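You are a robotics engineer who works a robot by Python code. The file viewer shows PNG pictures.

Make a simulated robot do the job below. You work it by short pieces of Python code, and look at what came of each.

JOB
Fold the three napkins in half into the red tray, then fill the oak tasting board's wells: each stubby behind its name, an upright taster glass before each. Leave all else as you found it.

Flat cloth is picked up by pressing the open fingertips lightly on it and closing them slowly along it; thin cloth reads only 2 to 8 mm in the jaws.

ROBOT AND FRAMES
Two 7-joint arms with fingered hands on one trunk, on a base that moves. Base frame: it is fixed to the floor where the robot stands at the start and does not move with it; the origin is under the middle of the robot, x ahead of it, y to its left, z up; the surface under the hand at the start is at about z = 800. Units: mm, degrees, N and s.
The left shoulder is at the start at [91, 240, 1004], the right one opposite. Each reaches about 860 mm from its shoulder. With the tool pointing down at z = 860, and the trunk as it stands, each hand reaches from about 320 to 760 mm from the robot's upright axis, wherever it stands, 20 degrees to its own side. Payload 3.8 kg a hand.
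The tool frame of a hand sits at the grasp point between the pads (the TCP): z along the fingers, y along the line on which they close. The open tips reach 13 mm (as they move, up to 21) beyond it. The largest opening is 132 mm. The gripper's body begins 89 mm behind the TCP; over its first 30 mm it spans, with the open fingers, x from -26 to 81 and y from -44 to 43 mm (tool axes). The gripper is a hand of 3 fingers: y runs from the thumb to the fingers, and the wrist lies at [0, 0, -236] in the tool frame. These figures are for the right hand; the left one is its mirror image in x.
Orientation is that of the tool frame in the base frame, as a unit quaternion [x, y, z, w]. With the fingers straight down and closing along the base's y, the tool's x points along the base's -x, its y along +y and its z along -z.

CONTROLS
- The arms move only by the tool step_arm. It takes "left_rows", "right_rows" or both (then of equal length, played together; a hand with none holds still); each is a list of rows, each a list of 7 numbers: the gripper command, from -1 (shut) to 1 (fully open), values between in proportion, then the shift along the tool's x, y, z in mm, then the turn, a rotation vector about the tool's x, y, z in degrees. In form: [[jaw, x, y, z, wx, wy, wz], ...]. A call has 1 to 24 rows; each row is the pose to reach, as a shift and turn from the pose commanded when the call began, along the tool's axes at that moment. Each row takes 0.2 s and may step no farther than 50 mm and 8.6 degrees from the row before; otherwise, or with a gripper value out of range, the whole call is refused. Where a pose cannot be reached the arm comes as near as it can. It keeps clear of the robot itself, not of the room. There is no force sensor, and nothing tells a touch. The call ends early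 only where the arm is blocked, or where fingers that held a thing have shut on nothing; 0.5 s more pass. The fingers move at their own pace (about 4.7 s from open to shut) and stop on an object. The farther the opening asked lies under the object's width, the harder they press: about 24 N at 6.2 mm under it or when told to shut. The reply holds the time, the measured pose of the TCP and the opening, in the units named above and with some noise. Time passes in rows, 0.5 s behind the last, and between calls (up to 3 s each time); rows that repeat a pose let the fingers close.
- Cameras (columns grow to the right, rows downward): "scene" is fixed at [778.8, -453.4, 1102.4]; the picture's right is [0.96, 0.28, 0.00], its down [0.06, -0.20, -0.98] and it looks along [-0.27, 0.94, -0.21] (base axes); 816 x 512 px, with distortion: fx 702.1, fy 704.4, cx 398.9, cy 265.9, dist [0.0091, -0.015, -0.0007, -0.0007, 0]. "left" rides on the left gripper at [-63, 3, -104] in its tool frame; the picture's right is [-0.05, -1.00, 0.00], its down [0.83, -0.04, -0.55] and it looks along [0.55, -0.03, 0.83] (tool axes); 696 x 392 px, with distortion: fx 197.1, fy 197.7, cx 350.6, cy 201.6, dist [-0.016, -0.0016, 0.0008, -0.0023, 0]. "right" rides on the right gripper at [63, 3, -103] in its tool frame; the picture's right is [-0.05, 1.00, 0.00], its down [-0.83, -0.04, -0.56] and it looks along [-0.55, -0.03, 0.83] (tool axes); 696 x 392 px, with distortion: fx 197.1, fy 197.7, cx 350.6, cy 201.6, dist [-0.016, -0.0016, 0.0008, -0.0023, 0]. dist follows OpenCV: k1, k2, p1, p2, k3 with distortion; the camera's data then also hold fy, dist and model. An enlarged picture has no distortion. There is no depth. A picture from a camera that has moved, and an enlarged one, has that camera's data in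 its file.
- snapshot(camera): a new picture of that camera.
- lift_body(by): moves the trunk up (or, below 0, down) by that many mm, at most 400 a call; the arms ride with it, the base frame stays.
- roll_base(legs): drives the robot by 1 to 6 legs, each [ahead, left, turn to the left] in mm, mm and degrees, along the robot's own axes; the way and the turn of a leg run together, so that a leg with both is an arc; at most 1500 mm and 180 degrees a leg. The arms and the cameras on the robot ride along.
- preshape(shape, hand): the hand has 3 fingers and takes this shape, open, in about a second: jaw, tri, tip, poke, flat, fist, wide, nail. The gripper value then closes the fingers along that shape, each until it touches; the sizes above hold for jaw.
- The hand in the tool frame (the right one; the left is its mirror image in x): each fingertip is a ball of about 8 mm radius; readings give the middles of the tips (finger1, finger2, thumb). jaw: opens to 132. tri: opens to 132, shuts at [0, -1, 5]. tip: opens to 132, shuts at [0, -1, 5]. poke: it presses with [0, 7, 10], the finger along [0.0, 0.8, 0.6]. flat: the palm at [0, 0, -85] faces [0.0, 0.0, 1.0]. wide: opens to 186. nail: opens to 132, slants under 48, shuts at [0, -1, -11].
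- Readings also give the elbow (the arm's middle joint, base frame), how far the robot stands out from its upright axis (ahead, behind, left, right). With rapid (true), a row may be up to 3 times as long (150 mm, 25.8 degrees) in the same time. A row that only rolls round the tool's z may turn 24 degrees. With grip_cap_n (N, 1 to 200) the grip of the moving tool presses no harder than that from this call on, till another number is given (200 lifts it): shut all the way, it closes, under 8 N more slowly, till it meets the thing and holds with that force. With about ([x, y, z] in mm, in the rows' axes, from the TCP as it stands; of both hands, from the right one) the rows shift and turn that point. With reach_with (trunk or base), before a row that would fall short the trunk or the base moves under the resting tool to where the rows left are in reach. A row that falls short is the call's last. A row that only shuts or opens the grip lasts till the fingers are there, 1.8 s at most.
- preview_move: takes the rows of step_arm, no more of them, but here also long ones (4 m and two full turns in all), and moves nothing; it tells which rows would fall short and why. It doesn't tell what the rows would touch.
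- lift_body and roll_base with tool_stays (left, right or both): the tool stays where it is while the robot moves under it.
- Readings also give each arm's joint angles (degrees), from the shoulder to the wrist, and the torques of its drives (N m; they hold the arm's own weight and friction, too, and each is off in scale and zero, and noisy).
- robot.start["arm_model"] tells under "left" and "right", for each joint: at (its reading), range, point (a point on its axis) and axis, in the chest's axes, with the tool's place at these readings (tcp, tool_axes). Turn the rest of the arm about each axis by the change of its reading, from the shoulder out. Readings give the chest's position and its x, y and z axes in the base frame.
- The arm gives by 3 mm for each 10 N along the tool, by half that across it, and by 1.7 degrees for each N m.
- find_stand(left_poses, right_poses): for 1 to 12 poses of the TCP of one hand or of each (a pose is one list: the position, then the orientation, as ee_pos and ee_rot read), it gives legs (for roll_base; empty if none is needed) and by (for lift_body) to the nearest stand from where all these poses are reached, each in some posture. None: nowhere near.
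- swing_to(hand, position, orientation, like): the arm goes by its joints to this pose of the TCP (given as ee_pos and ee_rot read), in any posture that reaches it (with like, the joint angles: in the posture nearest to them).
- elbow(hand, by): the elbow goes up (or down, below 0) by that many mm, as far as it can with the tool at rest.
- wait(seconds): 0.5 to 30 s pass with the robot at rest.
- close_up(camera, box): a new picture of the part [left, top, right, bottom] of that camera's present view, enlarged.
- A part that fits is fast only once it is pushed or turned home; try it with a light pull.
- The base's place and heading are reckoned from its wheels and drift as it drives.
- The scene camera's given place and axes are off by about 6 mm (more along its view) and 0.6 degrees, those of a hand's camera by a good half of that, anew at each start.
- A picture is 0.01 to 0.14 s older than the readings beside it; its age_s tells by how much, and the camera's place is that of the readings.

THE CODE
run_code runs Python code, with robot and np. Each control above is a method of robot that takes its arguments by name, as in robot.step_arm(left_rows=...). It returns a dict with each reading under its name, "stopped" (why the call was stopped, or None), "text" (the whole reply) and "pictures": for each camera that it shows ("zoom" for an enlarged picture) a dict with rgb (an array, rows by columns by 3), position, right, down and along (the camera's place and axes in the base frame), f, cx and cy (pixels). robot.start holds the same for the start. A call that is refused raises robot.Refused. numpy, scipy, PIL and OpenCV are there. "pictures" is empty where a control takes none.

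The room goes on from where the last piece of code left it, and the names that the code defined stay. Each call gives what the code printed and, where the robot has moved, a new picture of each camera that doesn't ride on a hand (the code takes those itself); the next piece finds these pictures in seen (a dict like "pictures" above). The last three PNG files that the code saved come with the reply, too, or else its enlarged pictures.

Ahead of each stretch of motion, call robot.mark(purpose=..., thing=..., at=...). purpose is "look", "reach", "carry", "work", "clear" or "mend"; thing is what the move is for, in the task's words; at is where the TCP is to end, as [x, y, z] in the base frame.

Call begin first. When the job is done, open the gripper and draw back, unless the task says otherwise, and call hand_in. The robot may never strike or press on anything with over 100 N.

Request:
begin()

```text
The code runs in /workdir/runs/start0.
t: 0.0
left_ee_pos: [375.5, 480.4, 1042.9]
left_ee_rot: [-0.005, 1.0, 0.0, 0.001]
left_width: 132.0
left_shape: jaw
left_fingertips: [[-12.6, 73.4, 5.0], [11.9, 74.1, 5.5], [0.4, -75.0, 3.9]]
left_joint angles: [63.9, 133.9, -20.6, 95.0, -51.2, 101.0, -82.1]
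left_joint torques: [3.46, 12.52, 3.7, -4.66, -0.06, 0.03, -0.01]
left_elbow: [85.9, 493.9, 1204.0]
right_ee_pos: [438.0, -21.2, 975.7]
right_ee_rot: [-0.004, 1.0, 0.0, -0.001]
right_width: 132.0
right_shape: jaw
right_fingertips: [[12.1, 74.2, 5.2], [-12.4, 74.1, 4.8], [-0.8, -74.8, 5.0]]
right_joint angles: [140.3, 50.1, -72.7, 101.1, 115.0, -98.4, -5.5]
right_joint torques: [14.59, 3.62, 5.33, -1.52, 0.03, 0.0, 0.03]
right_elbow: [384.9, -310.1, 1155.8]
trunk travel left (down, up): [-314.0, 168.0]
robot x, y, heading: [-1.6, 3.4, -0.0]
stands out: [480.0, 290.0, 560.0, 370.0]
chest position: [52.9, -0.0, 1014.9]
chest axes: [[0.8512, 0.0, -0.5248], [0.0, 1.0, 0.0], [0.5248, 0.0, 0.8512]]
at 0 s; pictures: scene
```

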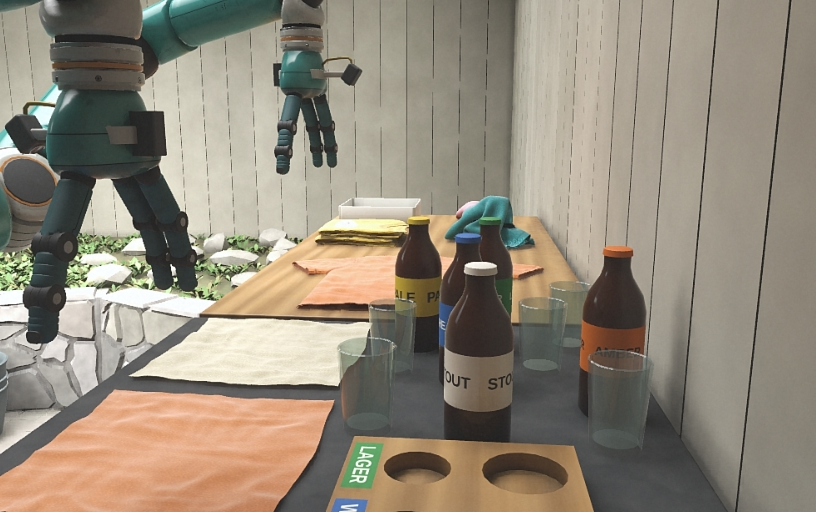

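```python
from PIL import Image
import cv2, json
def save(p,name,scale=1):
    im=Image.fromarray(p['rgb'].astype(np.uint8))
    if scale!=1: im=im.resize((int(im.width*scale),int(im.height*scale)),Image.LANCZOS)
    im.save(name)
P={}
for c in ['scene','left','right']:
    r=robot.snapshot(camera=c)
    P[c]=r['pictures'][c]
    print(c,{k:v for k,v in P[c].items() if k!='rgb'})
    save(P[c],c+'.png',2)
print(robot.start.keys())
print(robot.start['arm_model'])
```

```text
scene {'position': array([ 778.8, -453.4, 1102.4]), 'right': array([0.9602, 0.2795, 0.    ]), 'down': array([ 0.059 , -0.2026, -0.9775]), 'along': array([-0.2732,  0.9385, -0.211 ]), 'f': 702.1, 'cx': 398.9, 'cy': 265.9, 'fy': 704.4, 'dist': array([ 0.0091, -0.015 , -0.0007, -0.0007,  0.    ]), 'model': 'radial', 'age_s': 0.043}
left {'position': array([ 438.5,  483.5, 1147.8]), 'right': array([ 6.230e-02, -9.981e-01, -2.000e-04]), 'down': array([-0.8313, -0.052 ,  0.5534]), 'along': array([-0.5523, -0.0343, -0.8329]), 'f': 197.1, 'cx': 350.6, 'cy': 201.6, 'fy': 197.7, 'dist': array([-0.016 , -0.0016,  0.0008, -0.0023,  0.    ]), 'model': 'radial', 'age_s': 0.037}
right {'position': array([ 374.2,  -18.5, 1079.4]), 'right': array([ 4.43e-02,  9.99e-01, -2.00e-04]), 'down': array([ 0.8317, -0.0367,  0.5539]), 'along': array([ 0.5533, -0.0247, -0.8326]), 'f': 197.1, 'cx': 350.6, 'cy': 201.6, 'fy': 197.7, 'dist': array([-0.016 , -0.0016,  0.0008, -0.0023,  0.    ]), 'model': 'radial', 'age_s': 0.044}
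dict_keys(['stopped', 'text', 't', 'left_ee_pos', 'left_ee_rot', 'left_width', 'left_shape', 'left_fingertips', 'left_joint angles', 'left_joint torques', 'left_elbow', 'right_ee_pos', 'right_ee_rot', 'right_width', 'right_shape', 'right_fingertips', 'right_joint angles', 'right_joint torques', 'right_elbow', 'trunk travel left (down, up)', 'robot x, y, heading', 'stands out', 'chest position', 'chest axes', 'pictures', 'arm_model'])
{'left': {'at': [63.86, 133.85, -20.61, 95.02, -51.16, 101.0, -82.08], 'range': [[-66.0, 170.0], [-23.0, 147.0], [-147.0, 147.0], [2.0, 144.0], [-164.0, 164.0], [-115.0, 115.0], [-172.0, 172.0]], 'point': [[20.0, 173.9, 0.0], [38.3, 239.5, 10.9], [-0.7, 316.5, 54.7], [-71.0, 494.3, 178.1], [-11.8, 505.6, 257.6], [135.4, 480.1, 394.1], [164.3, 480.2, 347.4]], 'axis': [[0.0, -0.9553, -0.2955], [0.4405, -0.2653, 0.8577], [0.4029, -0.7953, -0.4529], [0.5958, 0.6036, -0.5298], [-0.7273, 0.1258, -0.6747], [0.1085, 0.9918, 0.068], [-0.5265, -0.0007, 0.8502]], 'slides': [False, False, False, False, False, False, False], 'tcp': [259.8, 480.3, 193.2], 'tool_axes': [[-0.8502, -0.0098, -0.5264], [-0.0087, 1.0, -0.0045], [0.5265, 0.0007, -0.8502]]}, 'right': {'at': [140.33, 50.11, -72.73, 101.05, 115.0, -98.4, -5.5], 'range': [[-66.0, 170.0], [-23.0, 147.0], [-147.0, 147.0], [2.0, 144.0], [-164.0, 164.0], [-115.0, 115.0], [-172.0, 172.0]], 'point': [[20.0, -173.9, 0.0], [33.0, -232.2, 34.5], [84.9, -264.0, 109.7], [208.8, -310.3, 294.9], [224.8, -220.7, 335.6], [224.4, -21.3, 370.1], [253.2, -21.2, 323.2]], 'axis': [[0.0, -0.9553, 0.2955], [0.7697, -0.1887, -0.6099], [0.5359, -0.3283, 0.7779], [-0.838, -0.0946, 0.5374], [-0.0018, 0.9853, 0.1706], [0.8487, -0.0887, 0.5214], [0.5235, 0.0002, -0.852]], 'slides': [False, False, False, False, False, False, False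], 'tcp': [348.2, -21.2, 168.7], 'tool_axes': [[-0.852, -0.0071, -0.5235], [-0.0061, 1.0, -0.0036], [0.5235, 0.0002, -0.852]]}}
at 0 s; pictures: scene.png, left.png, right.png
```

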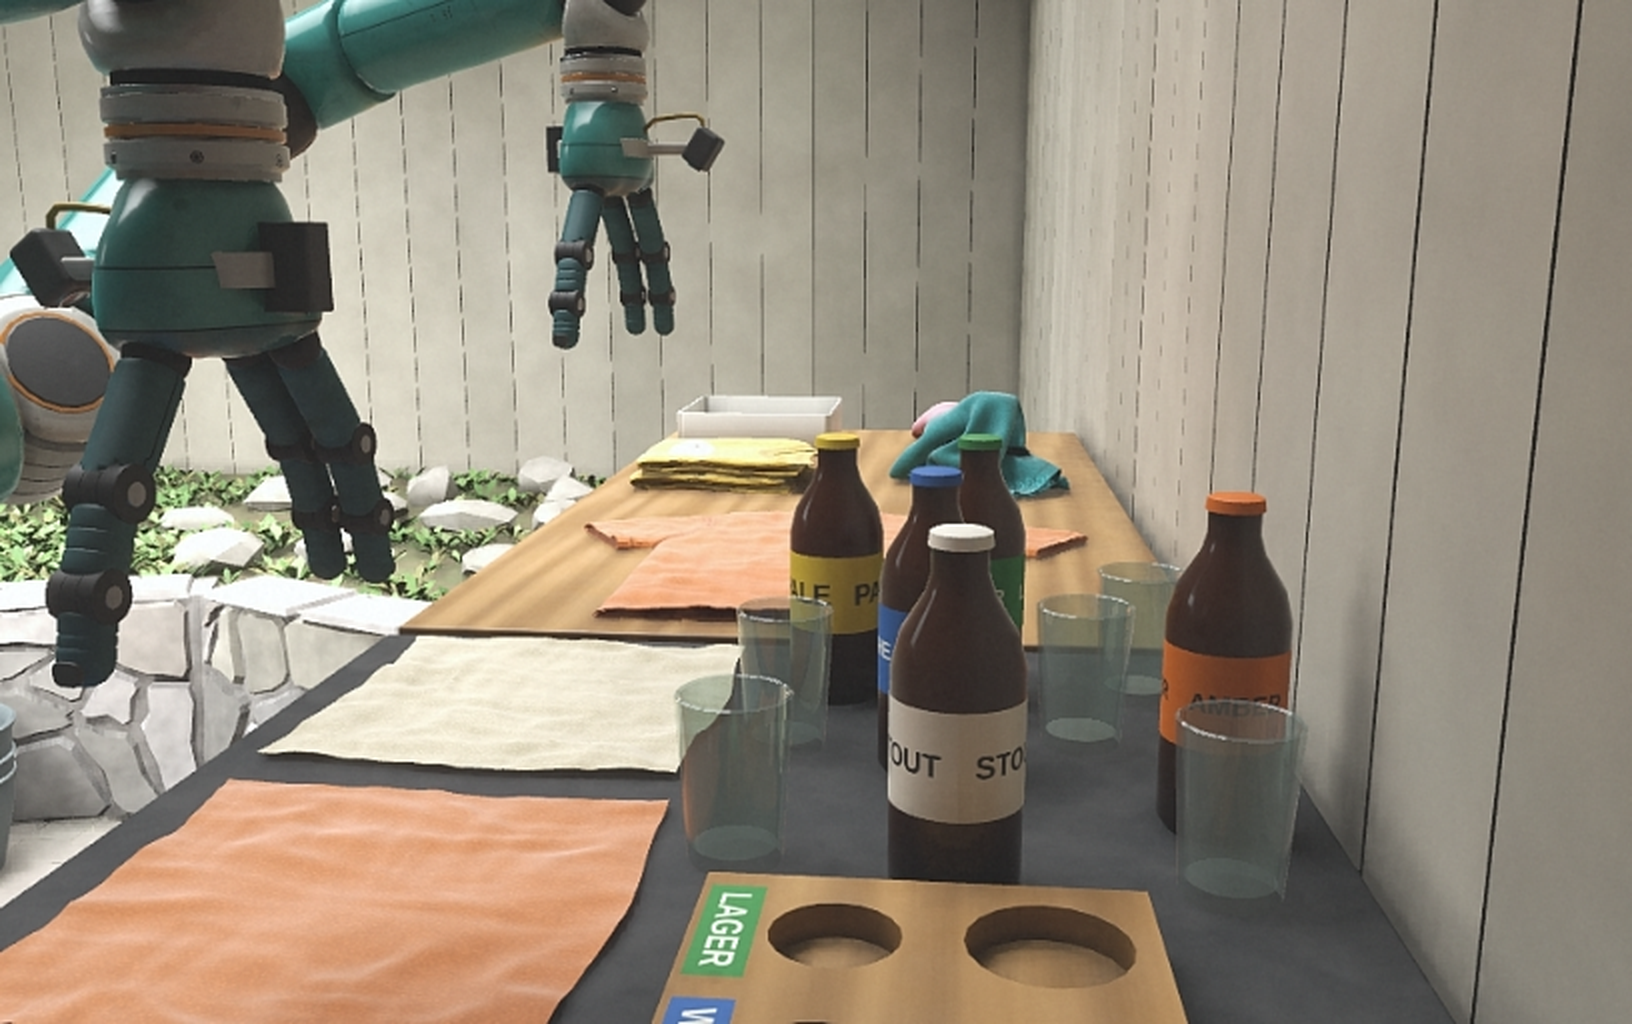

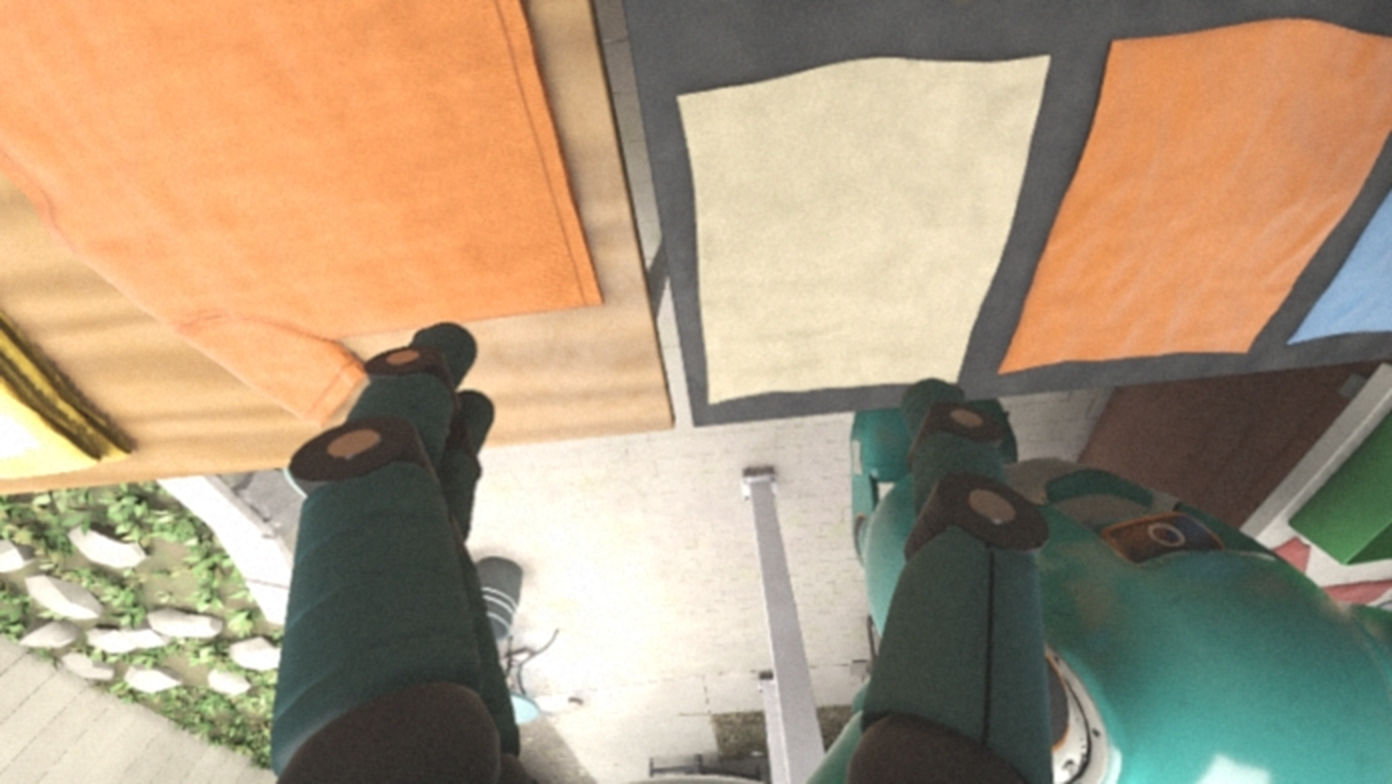

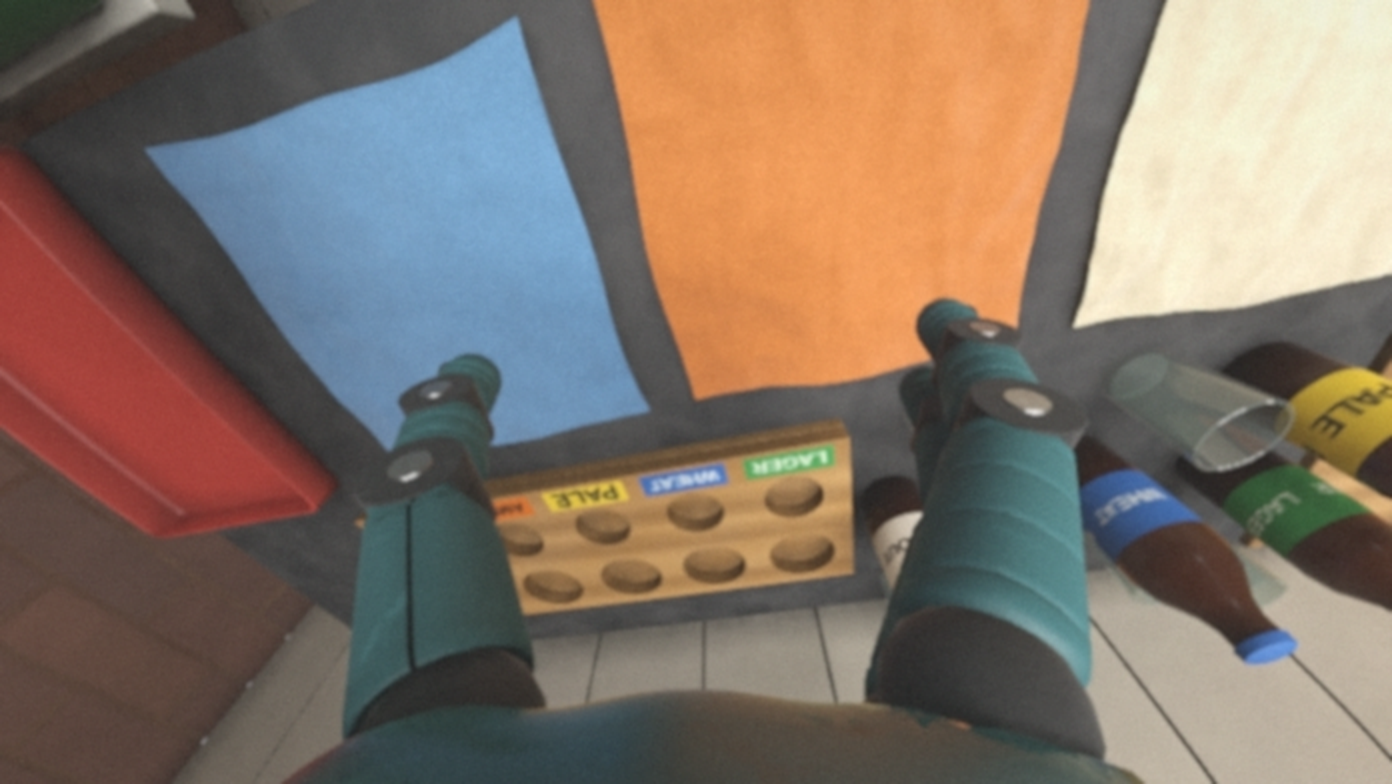

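```python
from scipy.spatial.transform import Rotation as Rot
from PIL import ImageDraw
def Kd(p):
    K=np.array([[p['f'],0,p['cx']],[0,p.get('fy',p['f']),p['cy']],[0,0,1.]])
    d=np.array(p.get('dist',np.zeros(5)),float) if p.get('dist',None) is not None else np.zeros(5)
    return K,d
def Rc(p): return np.array([p['right'],p['down'],p['along']],float)
def proj(p,X):
    X=np.atleast_2d(np.array(X,float)); K,d=Kd(p)
    c=(X-p['position'])@Rc(p).T
    x=c[:,0]/c[:,2]; y=c[:,1]/c[:,2]; r2=x*x+y*y
    f=1+d[0]*r2+d[1]*r2*r2+d[4]*r2**3
    xd=x*f+2*d[2]*x*y+d[3]*(r2+2*x*x); yd=y*f+d[2]*(r2+2*y*y)+2*d[3]*x*y
    uv=np.c_[K[0,0]*xd+K[0,2],K[1,1]*yd+K[1,2]]
    uv[(c[:,2]<=1)|(r2>6)]=-1e4
    return uv
def ray(p,uv):
    K,d=Kd(p); uv=np.atleast_2d(np.array(uv,float))
    n=cv2.undistortPointsIter(uv.reshape(-1,1,2),K,d,None,None,(cv2.TERM_CRITERIA_COUNT|cv2.TERM_CRITERIA_EPS,50,1e-9)).reshape(-1,2)
    v=np.c_[n,np.ones(len(n))]@Rc(p)
    return v/np.linalg.norm(v,axis=1,keepdims=True)
def bp(p,uv,z=800):
    v=ray(p,uv); t=(z-p['position'][2])/v[:,2]
    return p['position']+v*t[:,None]
def tri(obs):
    A=np.zeros((3,3));b=np.zeros(3)
    for p,uv in obs:
        v=ray(p,uv)[0]; M=np.eye(3)-np.outer(v,v); A+=M; b+=M@p['position']
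    X=np.linalg.solve(A,b)
    res=[np.linalg.norm(np.cross(X-p['position'],ray(p,uv)[0])) for p,uv in obs]
    return X,res
def ortho(p,z=800,xr=(250,1000),yr=(-700,600),s=1.0,grid=50,name=None):
    # up = +x, left = +y
    H=int((xr[1]-xr[0])*s);W=int((yr[1]-yr[0])*s)
    xs=xr[1]-(np.arange(H)+.5)/s; ys=yr[1]-(np.arange(W)+.5)/s
    X,Y=np.meshgrid(xs,ys,indexing='ij')
    uv=proj(p,np.c_[X.ravel(),Y.ravel(),np.full(X.size,z)]).reshape(H,W,2).astype(np.float32)
    im=cv2.remap(p['rgb'].astype(np.uint8),uv[...,0],uv[...,1],cv2.INTER_CUBIC)
    if grid:
        im=Image.fromarray(im).convert('RGBA'); ov=Image.new('RGBA',im.size,(0,0,0,0)); d=ImageDraw.Draw(ov)
        for x in range(int(np.ceil(xr[0]/grid)*grid),int(xr[1]),grid):
            v=(xr[1]-x)*s; d.line([(0,v),(W,v)],fill=(0,255,255,70)); d.text((2,v-10),str(x),fill=(255,255,0,255))
        for y in range(int(np.ceil(yr[0]/grid)*grid),int(yr[1]),grid):
            u=(yr[1]-y)*s; d.line([(u,0),(u,H)],fill=(0,255,255,70)); d.text((u+2,2),str(y),fill=(255,255,0,255))
        im=np.array(Image.alpha_composite(im,ov).convert('RGB'))
    if name: Image.fromarray(im).save(name)
    return im
P0=dict(P)
for c in P: ortho(P[c],800,s=1.2,name='o_'+c+'.png')
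```

```text
at 0 s; pictures: o_scene.png, o_left.png, o_right.png
```

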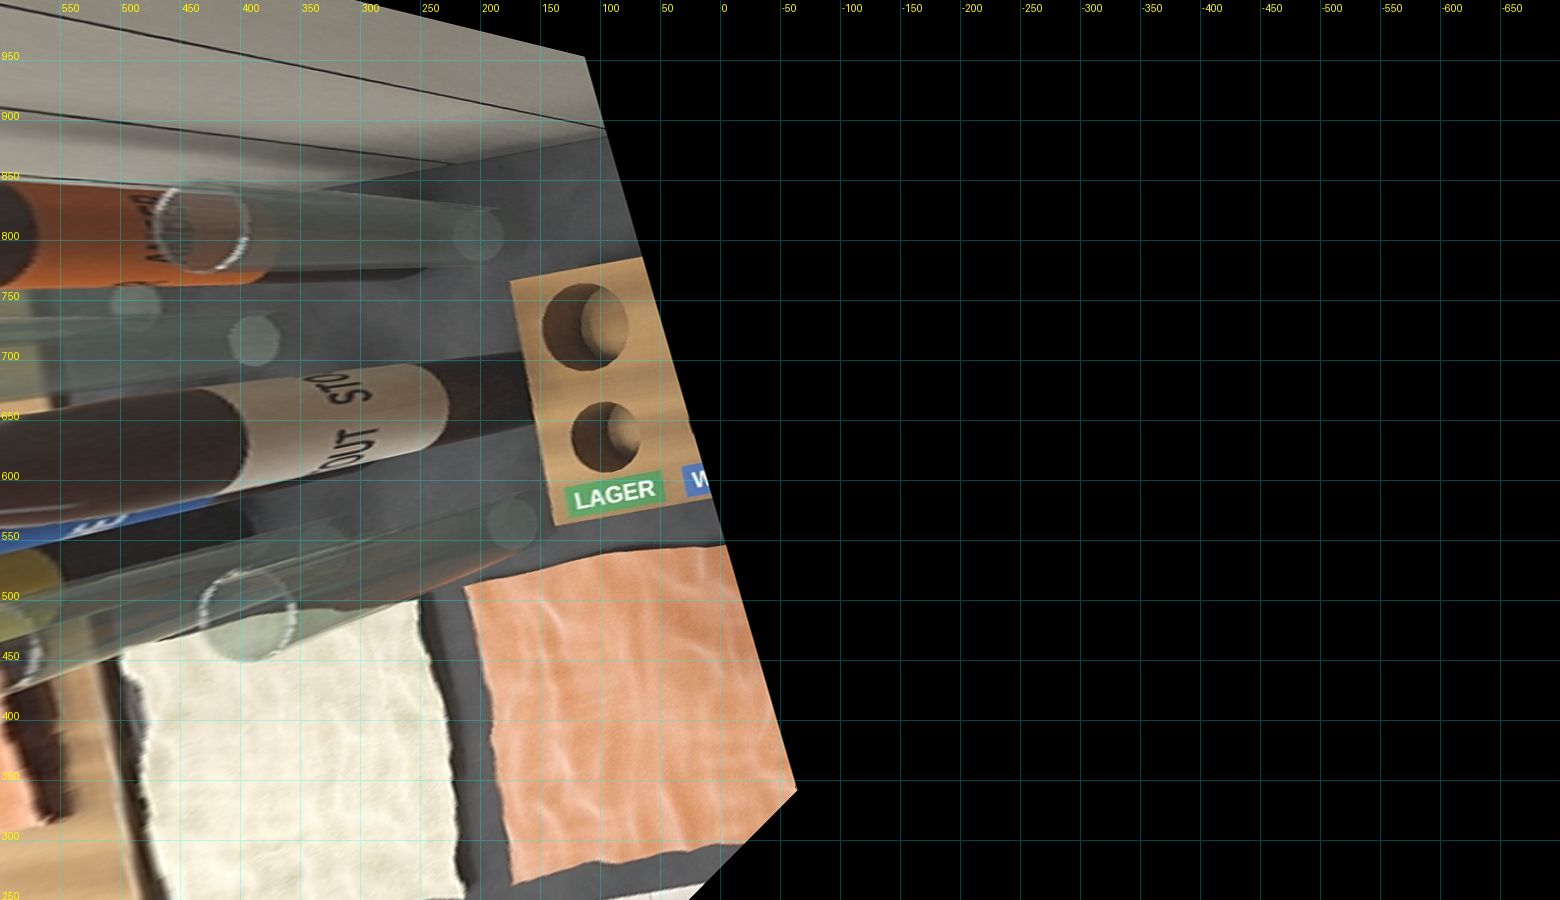

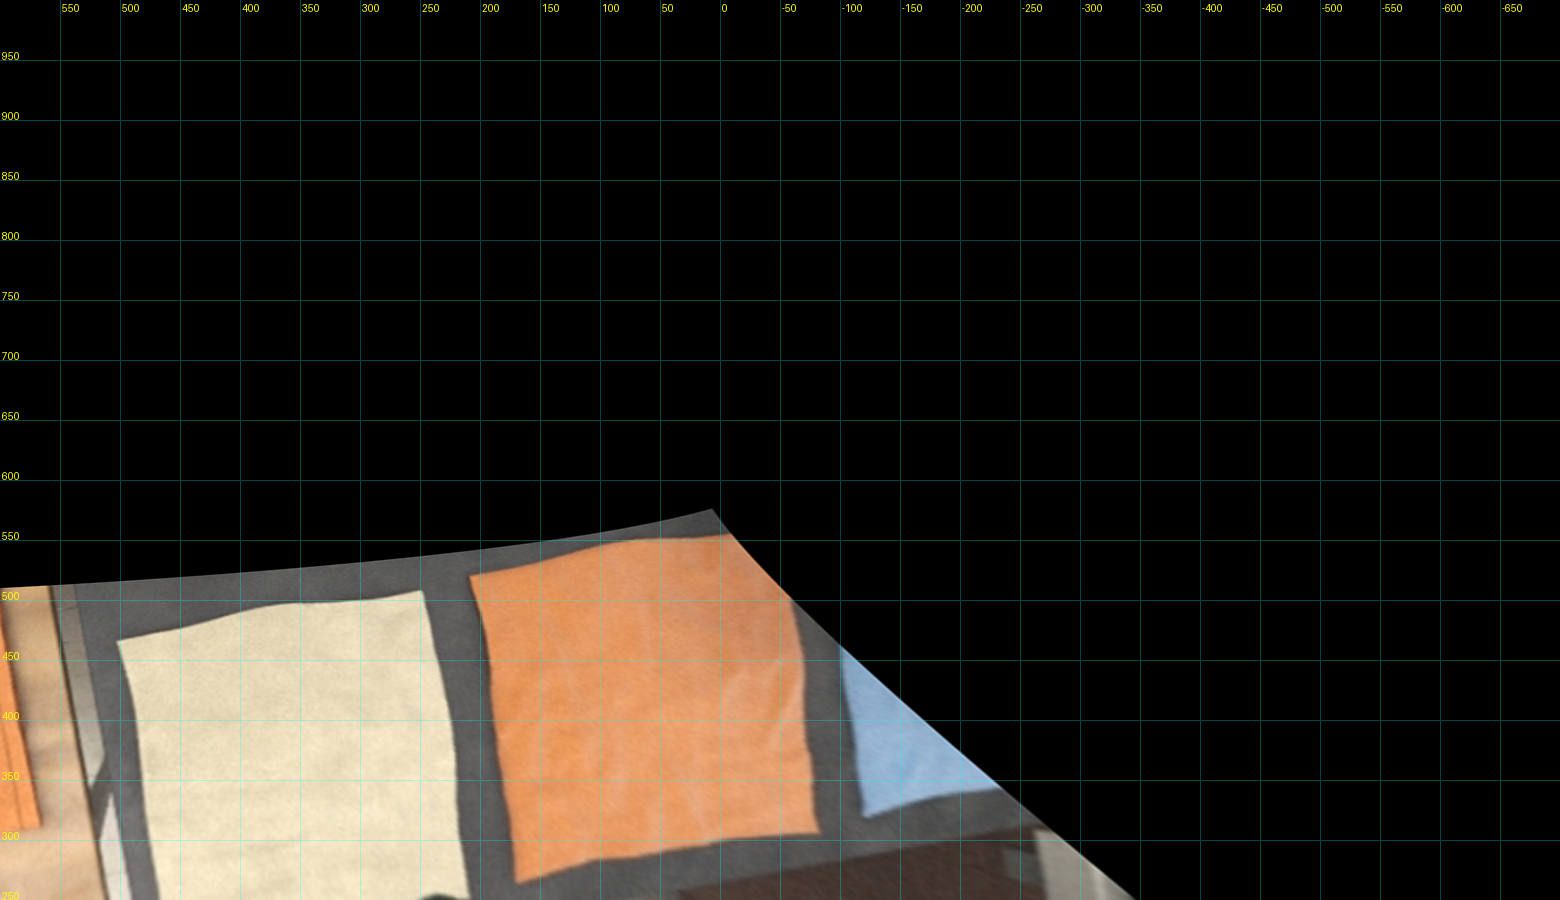

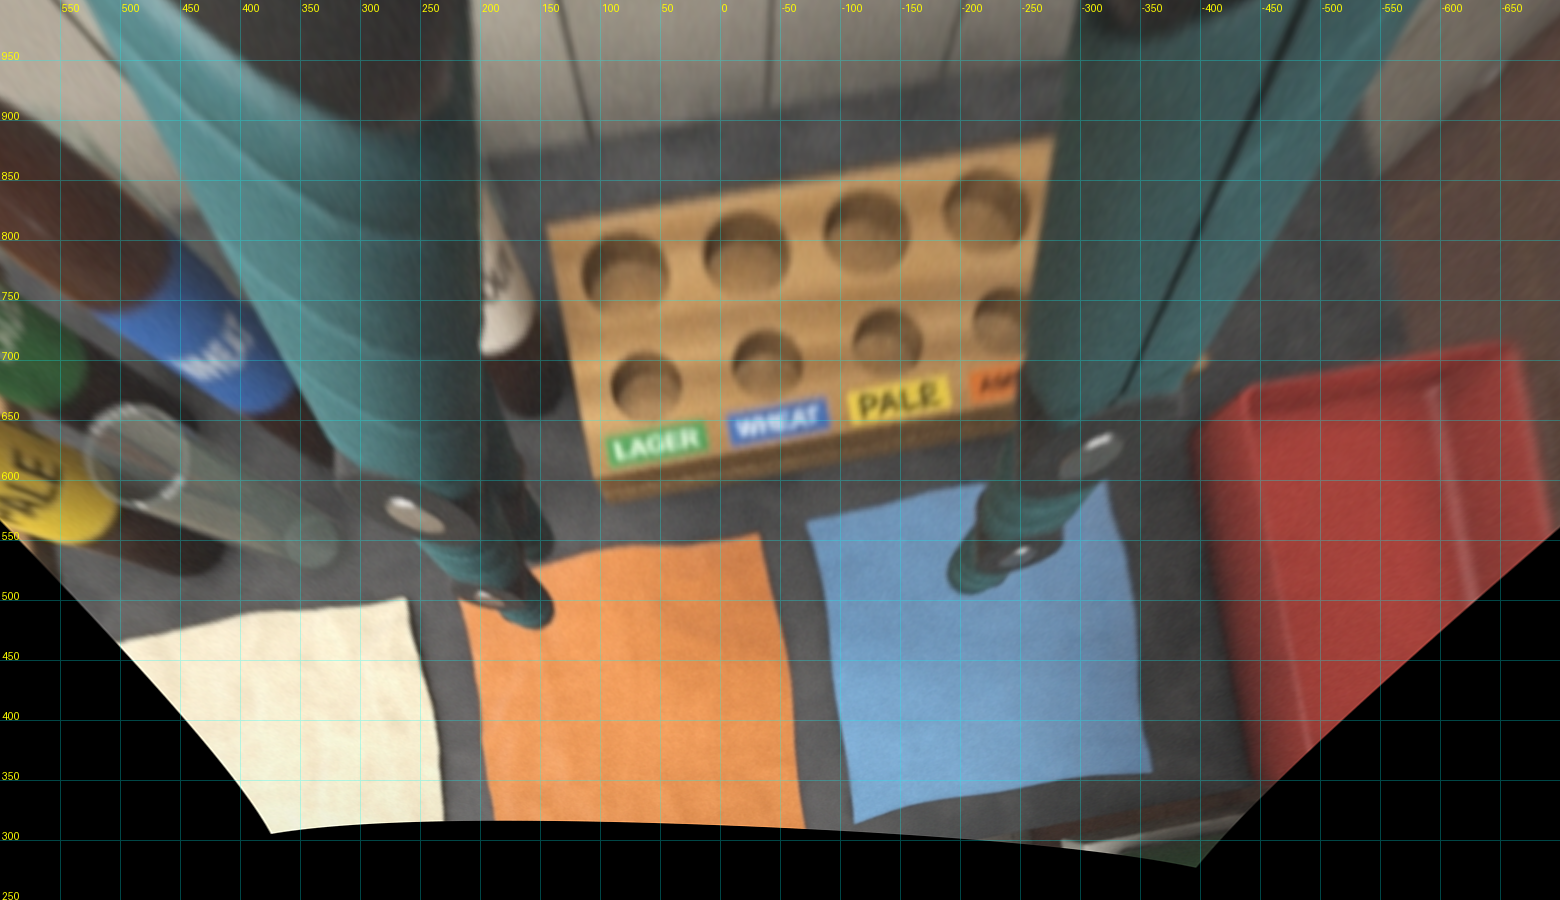

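```python
Z={}
def zoom(cam,box,name):
    r=robot.close_up(camera=cam,box=list(box)); p=r['pictures']['zoom']; Z[name]=p
    save(p,name+'.png'); print(name,p['rgb'].shape,{k:np.round(v,3) for k,v in p.items() if k not in('rgb','model') and v is not None})
    return p
zoom('scene',(320,200,680,470),'z1')
zoom('right',(0,40,260,290),'z2')
zoom('right',(400,120,696,350),'z3')
```

```text
z1 (510, 816, 3) {'position': array([ 778.8, -453.4, 1102.4]), 'right': array([0.96, 0.28, 0.  ]), 'down': array([ 0.059, -0.203, -0.978]), 'along': array([-0.273,  0.938, -0.211]), 'f': np.float64(1330.3), 'cx': np.float64(216.3), 'cy': np.float64(124.4), 'age_s': np.float64(0.043)}
z2 (390, 696, 3) {'position': array([ 374.2,  -18.5, 1079.4]), 'right': array([ 0.044,  0.999, -0.   ]), 'down': array([ 0.832, -0.037,  0.554]), 'along': array([ 0.553, -0.025, -0.833]), 'f': np.float64(278.7), 'cx': np.float64(613.4), 'cy': np.float64(255.3), 'age_s': np.float64(0.044)}
z3 (390, 696, 3) {'position': array([ 374.2,  -18.5, 1079.4]), 'right': array([ 0.044,  0.999, -0.   ]), 'down': array([ 0.832, -0.037,  0.554]), 'along': array([ 0.553, -0.025, -0.833]), 'f': np.float64(297.1), 'cx': np.float64(42.0), 'cy': np.float64(137.4), 'age_s': np.float64(0.044)}
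at 0 s; pictures: z1.png, z2.png, z3.png
```

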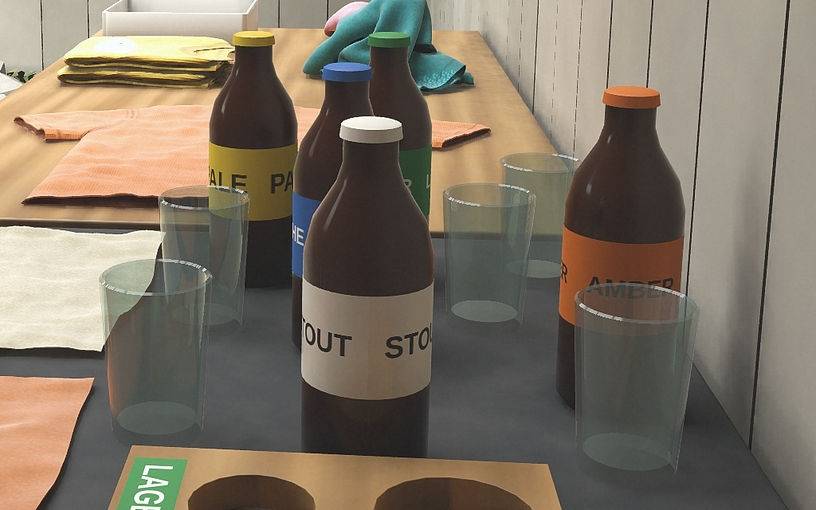

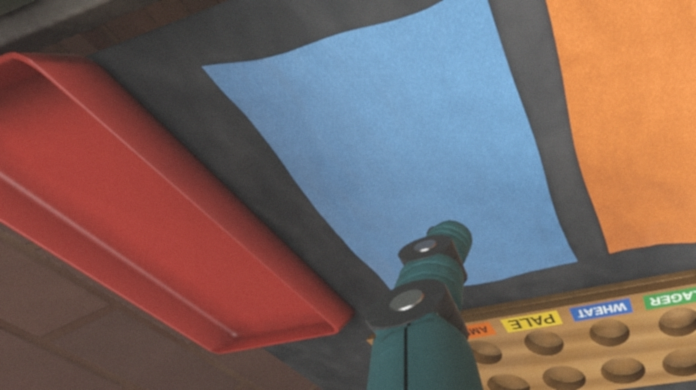

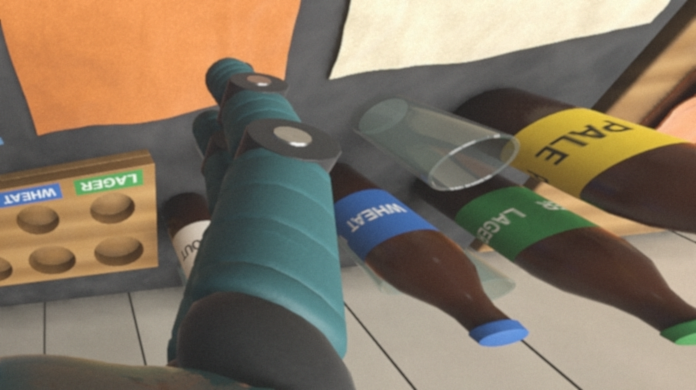

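```python
def zat(cam,X,half,name=None,base=None):
    p=base or P[cam]
    uv=proj(p,X)[0]; W,H=p['rgb'].shape[1],p['rgb'].shape[0]
    hw=half; hh=half*H/W
    l=np.clip(uv[0]-hw,0,W-2*hw); t=np.clip(uv[1]-hh,0,H-2*hh)
    r=robot.close_up(camera=cam,box=[int(round(l)),int(round(t)),int(round(l+2*hw)),int(round(t+2*hh))]); q=r['pictures']['zoom']
    if name: Z[name]=q
    return q
def sheet(ims,name,cols=2,labels=None,scale=1):
    ims=[Image.fromarray(i.astype(np.uint8)) if isinstance(i,np.ndarray) else i for i in ims]
    w=max(i.width for i in ims);h=max(i.height for i in ims)
    rows=(len(ims)+cols-1)//cols
    S=Image.new('RGB',(w*cols,h*rows))
    for k,i in enumerate(ims):
        S.paste(i,((k%cols)*w,(k//cols)*h))
        if labels: ImageDraw.Draw(S).text(((k%cols)*w+4,(k//cols)*h+h-14),labels[k],fill=(255,0,255))
    if scale!=1: S=S.resize((int(S.width*scale),int(S.height*scale)),Image.LANCZOS)
    S.save(name)
ims=[];lab=[]
for X in [(505,255,800),(520,210,800),(268,172,800),(555,-30,800),(315,-112,800)]:
    for c in ['scene','left','right']:
        uv=proj(P[c],X)[0]; W,H=P[c]['rgb'].shape[1],P[c]['rgb'].shape[0]
        if 0<uv[0]<W and 0<uv[1]<H:
            q=zat(c,X,60 if c!='scene' else 70)
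            ims.append(ortho(q,800,(X[0]-40,X[0]+40),(X[1]-40,X[1]+40),s=4,grid=10))
        else: ims.append(np.zeros((320,320,3),np.uint8))
        lab.append(c+str(X))
sheet(ims[:9],'a.png',3,lab[:9]); sheet(ims[9:],'b.png',3,lab[9:])
ortho(P['right'],825,(250,900),(-750,-100),s=1.5,name='c.png')
```

```text
at 0 s; pictures: a.png, b.png, c.png
```

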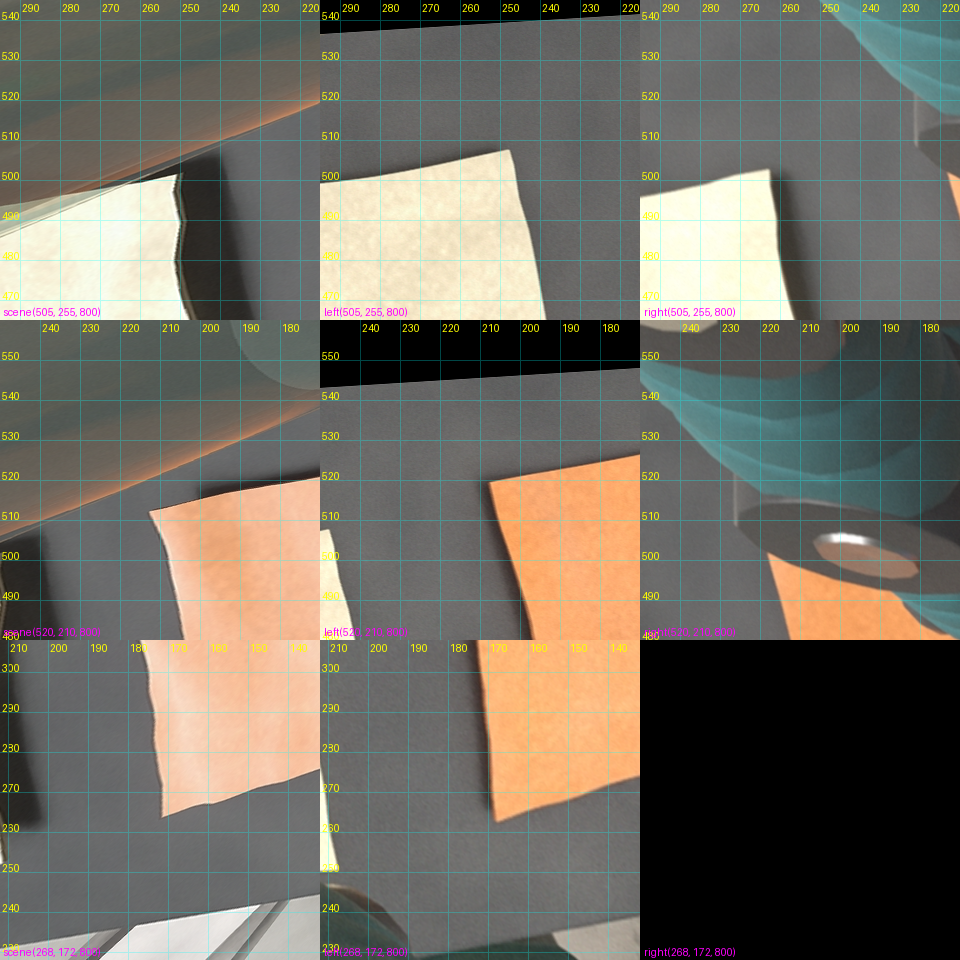

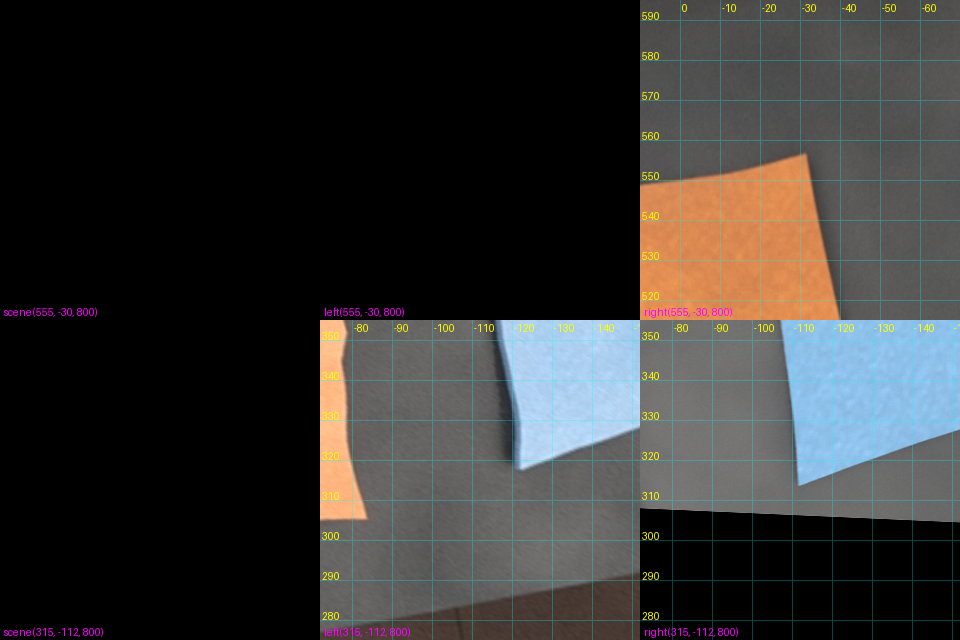

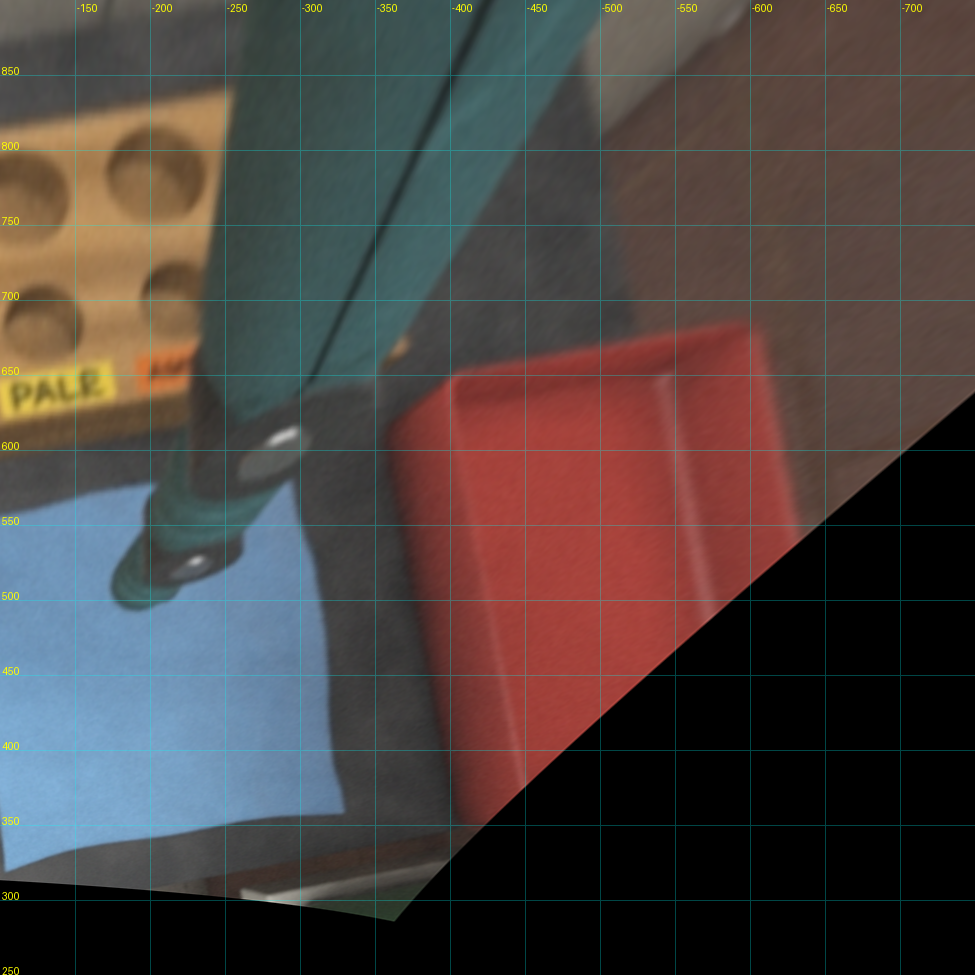

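```python
zoom('right',(50,210,190,290),'t1')
zoom('right',(0,55,110,117),'t2')
ortho(Z['z2'],845,(250,750),(-700,-250),s=2,name='c.png')
```

```text
t1 (390, 696, 3) {'position': array([ 374.2,  -18.5, 1079.4]), 'right': array([ 0.044,  0.999, -0.   ]), 'down': array([ 0.832, -0.037,  0.554]), 'along': array([ 0.553, -0.025, -0.833]), 'f': np.float64(896.4), 'cx': np.float64(1430.8), 'cy': np.float64(-33.9), 'age_s': np.float64(0.044)}
t2 (390, 696, 3) {'position': array([ 374.2,  -18.5, 1079.4]), 'right': array([ 0.044,  0.999, -0.   ]), 'down': array([ 0.832, -0.037,  0.554]), 'along': array([ 0.553, -0.025, -0.833]), 'f': np.float64(984.1), 'cx': np.float64(1927.9), 'cy': np.float64(818.1), 'age_s': np.float64(0.044)}
at 0 s; pictures: t1.png, t2.png, c.png
```

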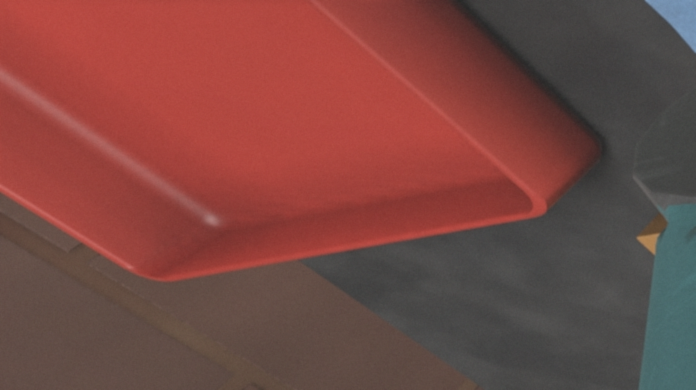

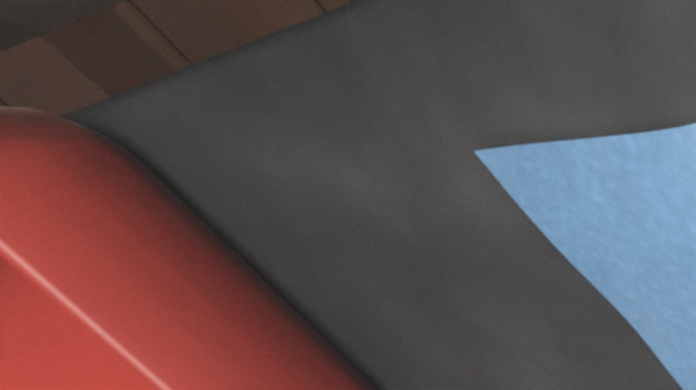

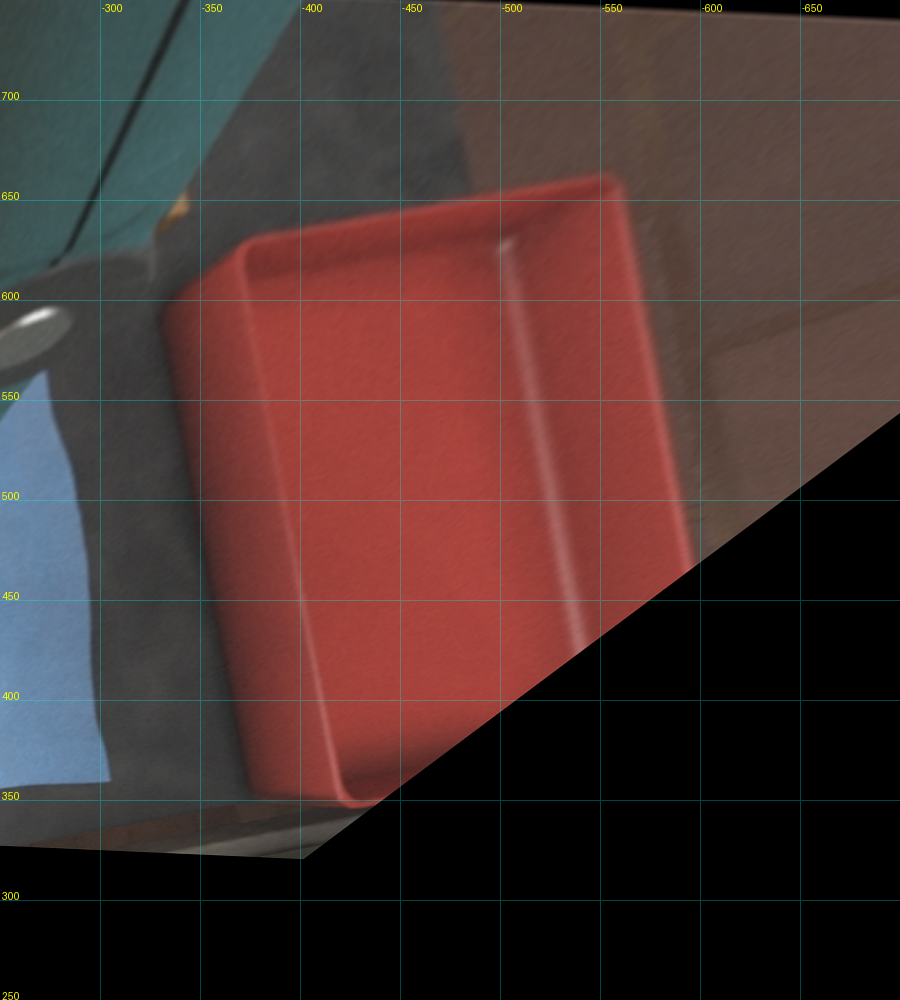

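```python
TH=np.radians(9.6)
U=np.array([np.cos(TH),np.sin(TH),0]);V=np.array([-np.sin(TH),np.cos(TH),0]);ZZ=np.array([0,0,1.])
def T(u,v,z): return u*U+v*V+z*ZZ
def toT(X):
    X=np.array(X,float); return np.stack([X@U,X@V,X[...,2]],-1)
Rdown=Rot.from_quat([0,1,0,0])
def ori(yaw=0,roll=0,pitch=0):
    # yaw about z rel. table; roll about u (+: fingers point to +v); pitch about v (+: fingers point to +u)
    return Rot.from_euler('z',TH)*Rot.from_euler('z',yaw,degrees=True)*Rot.from_euler('y',-pitch,degrees=True)*Rot.from_euler('x',roll,degrees=True)*Rdown
def pose(p,R): return [float(x) for x in p]+[float(x) for x in R.as_quat()]
def seg(im,kind):
    im=im.astype(int);r,g,b=im[...,0],im[...,1],im[...,2]
    if kind=='cream': return (r>170)&(g>165)&(r-b>15)&(r-g<30)
    if kind=='orange': return (r>170)&(r-g>45)&(g>90)
    if kind=='blue': return (b>130)&(b-r>30)
def orthoT(p,z=805,ur=(250,900),vr=(-700,500),s=1.0,grid=50,name=None):
    q=dict(p); Rz=Rot.from_euler('z',-TH)
    for k in('position','right','down','along'): q[k]=Rz.apply(np.array(p[k],float))
    return ortho(q,z,ur,vr,s,grid,name)
orthoT(P['left'],807,(230,600),(-150,480),s=2.2,name='a.png')
for nm,v in [('cream',292),('orange',2),('blue',-283),('tray',-574)]:
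    r=robot.find_stand(left_poses=[pose(T(497,v,z),ori()) for z in(812,990)],right_poses=[pose(T(337,v,z),ori()) for z in(812,990)])
    print(nm,r['text'])
# hand's box
for uv in [(166,112),(166,155),(140,112),(129,112)]:
    vv=ray(P['scene'],uv)[0]
    for yy in(-41,-21,-1):
        t=(yy-P['scene']['position'][1])/vv[1]; print(uv,yy,np.round(P['scene']['position']+t*vv-np.array([438,-21,975.7])))
```

```text
cream legs: [[75.0, 150.0, 0.0]]
by: 0.0
orange legs: []
by: 0.0
blue legs: [[75.0, -75.0, 0.0], [0.0, 0.0, -15.0]]
by: 100.0
tray legs: [[150.0, -150.0, 0.0], [0.0, 0.0, -60.0]]
by: 100.0
(166, 112) -41 [ 61. -20. 128.]
(166, 112) -21 [ 47.   0. 128.]
(166, 112) -1 [ 34.  20. 128.]
(166, 155) -41 [ 59. -20. 100.]
(166, 155) -21 [45.  0. 98.]
(166, 155) -1 [31. 20. 97.]
(140, 112) -41 [ 41. -20. 128.]
(140, 112) -21 [ 27.  -0. 128.]
(140, 112) -1 [ 12.  20. 128.]
(129, 112) -41 [ 33. -20. 128.]
(129, 112) -21 [ 18.   0. 128.]
(129, 112) -1 [  3.  20. 128.]
at 0 s; pictures: scene, a.png
```

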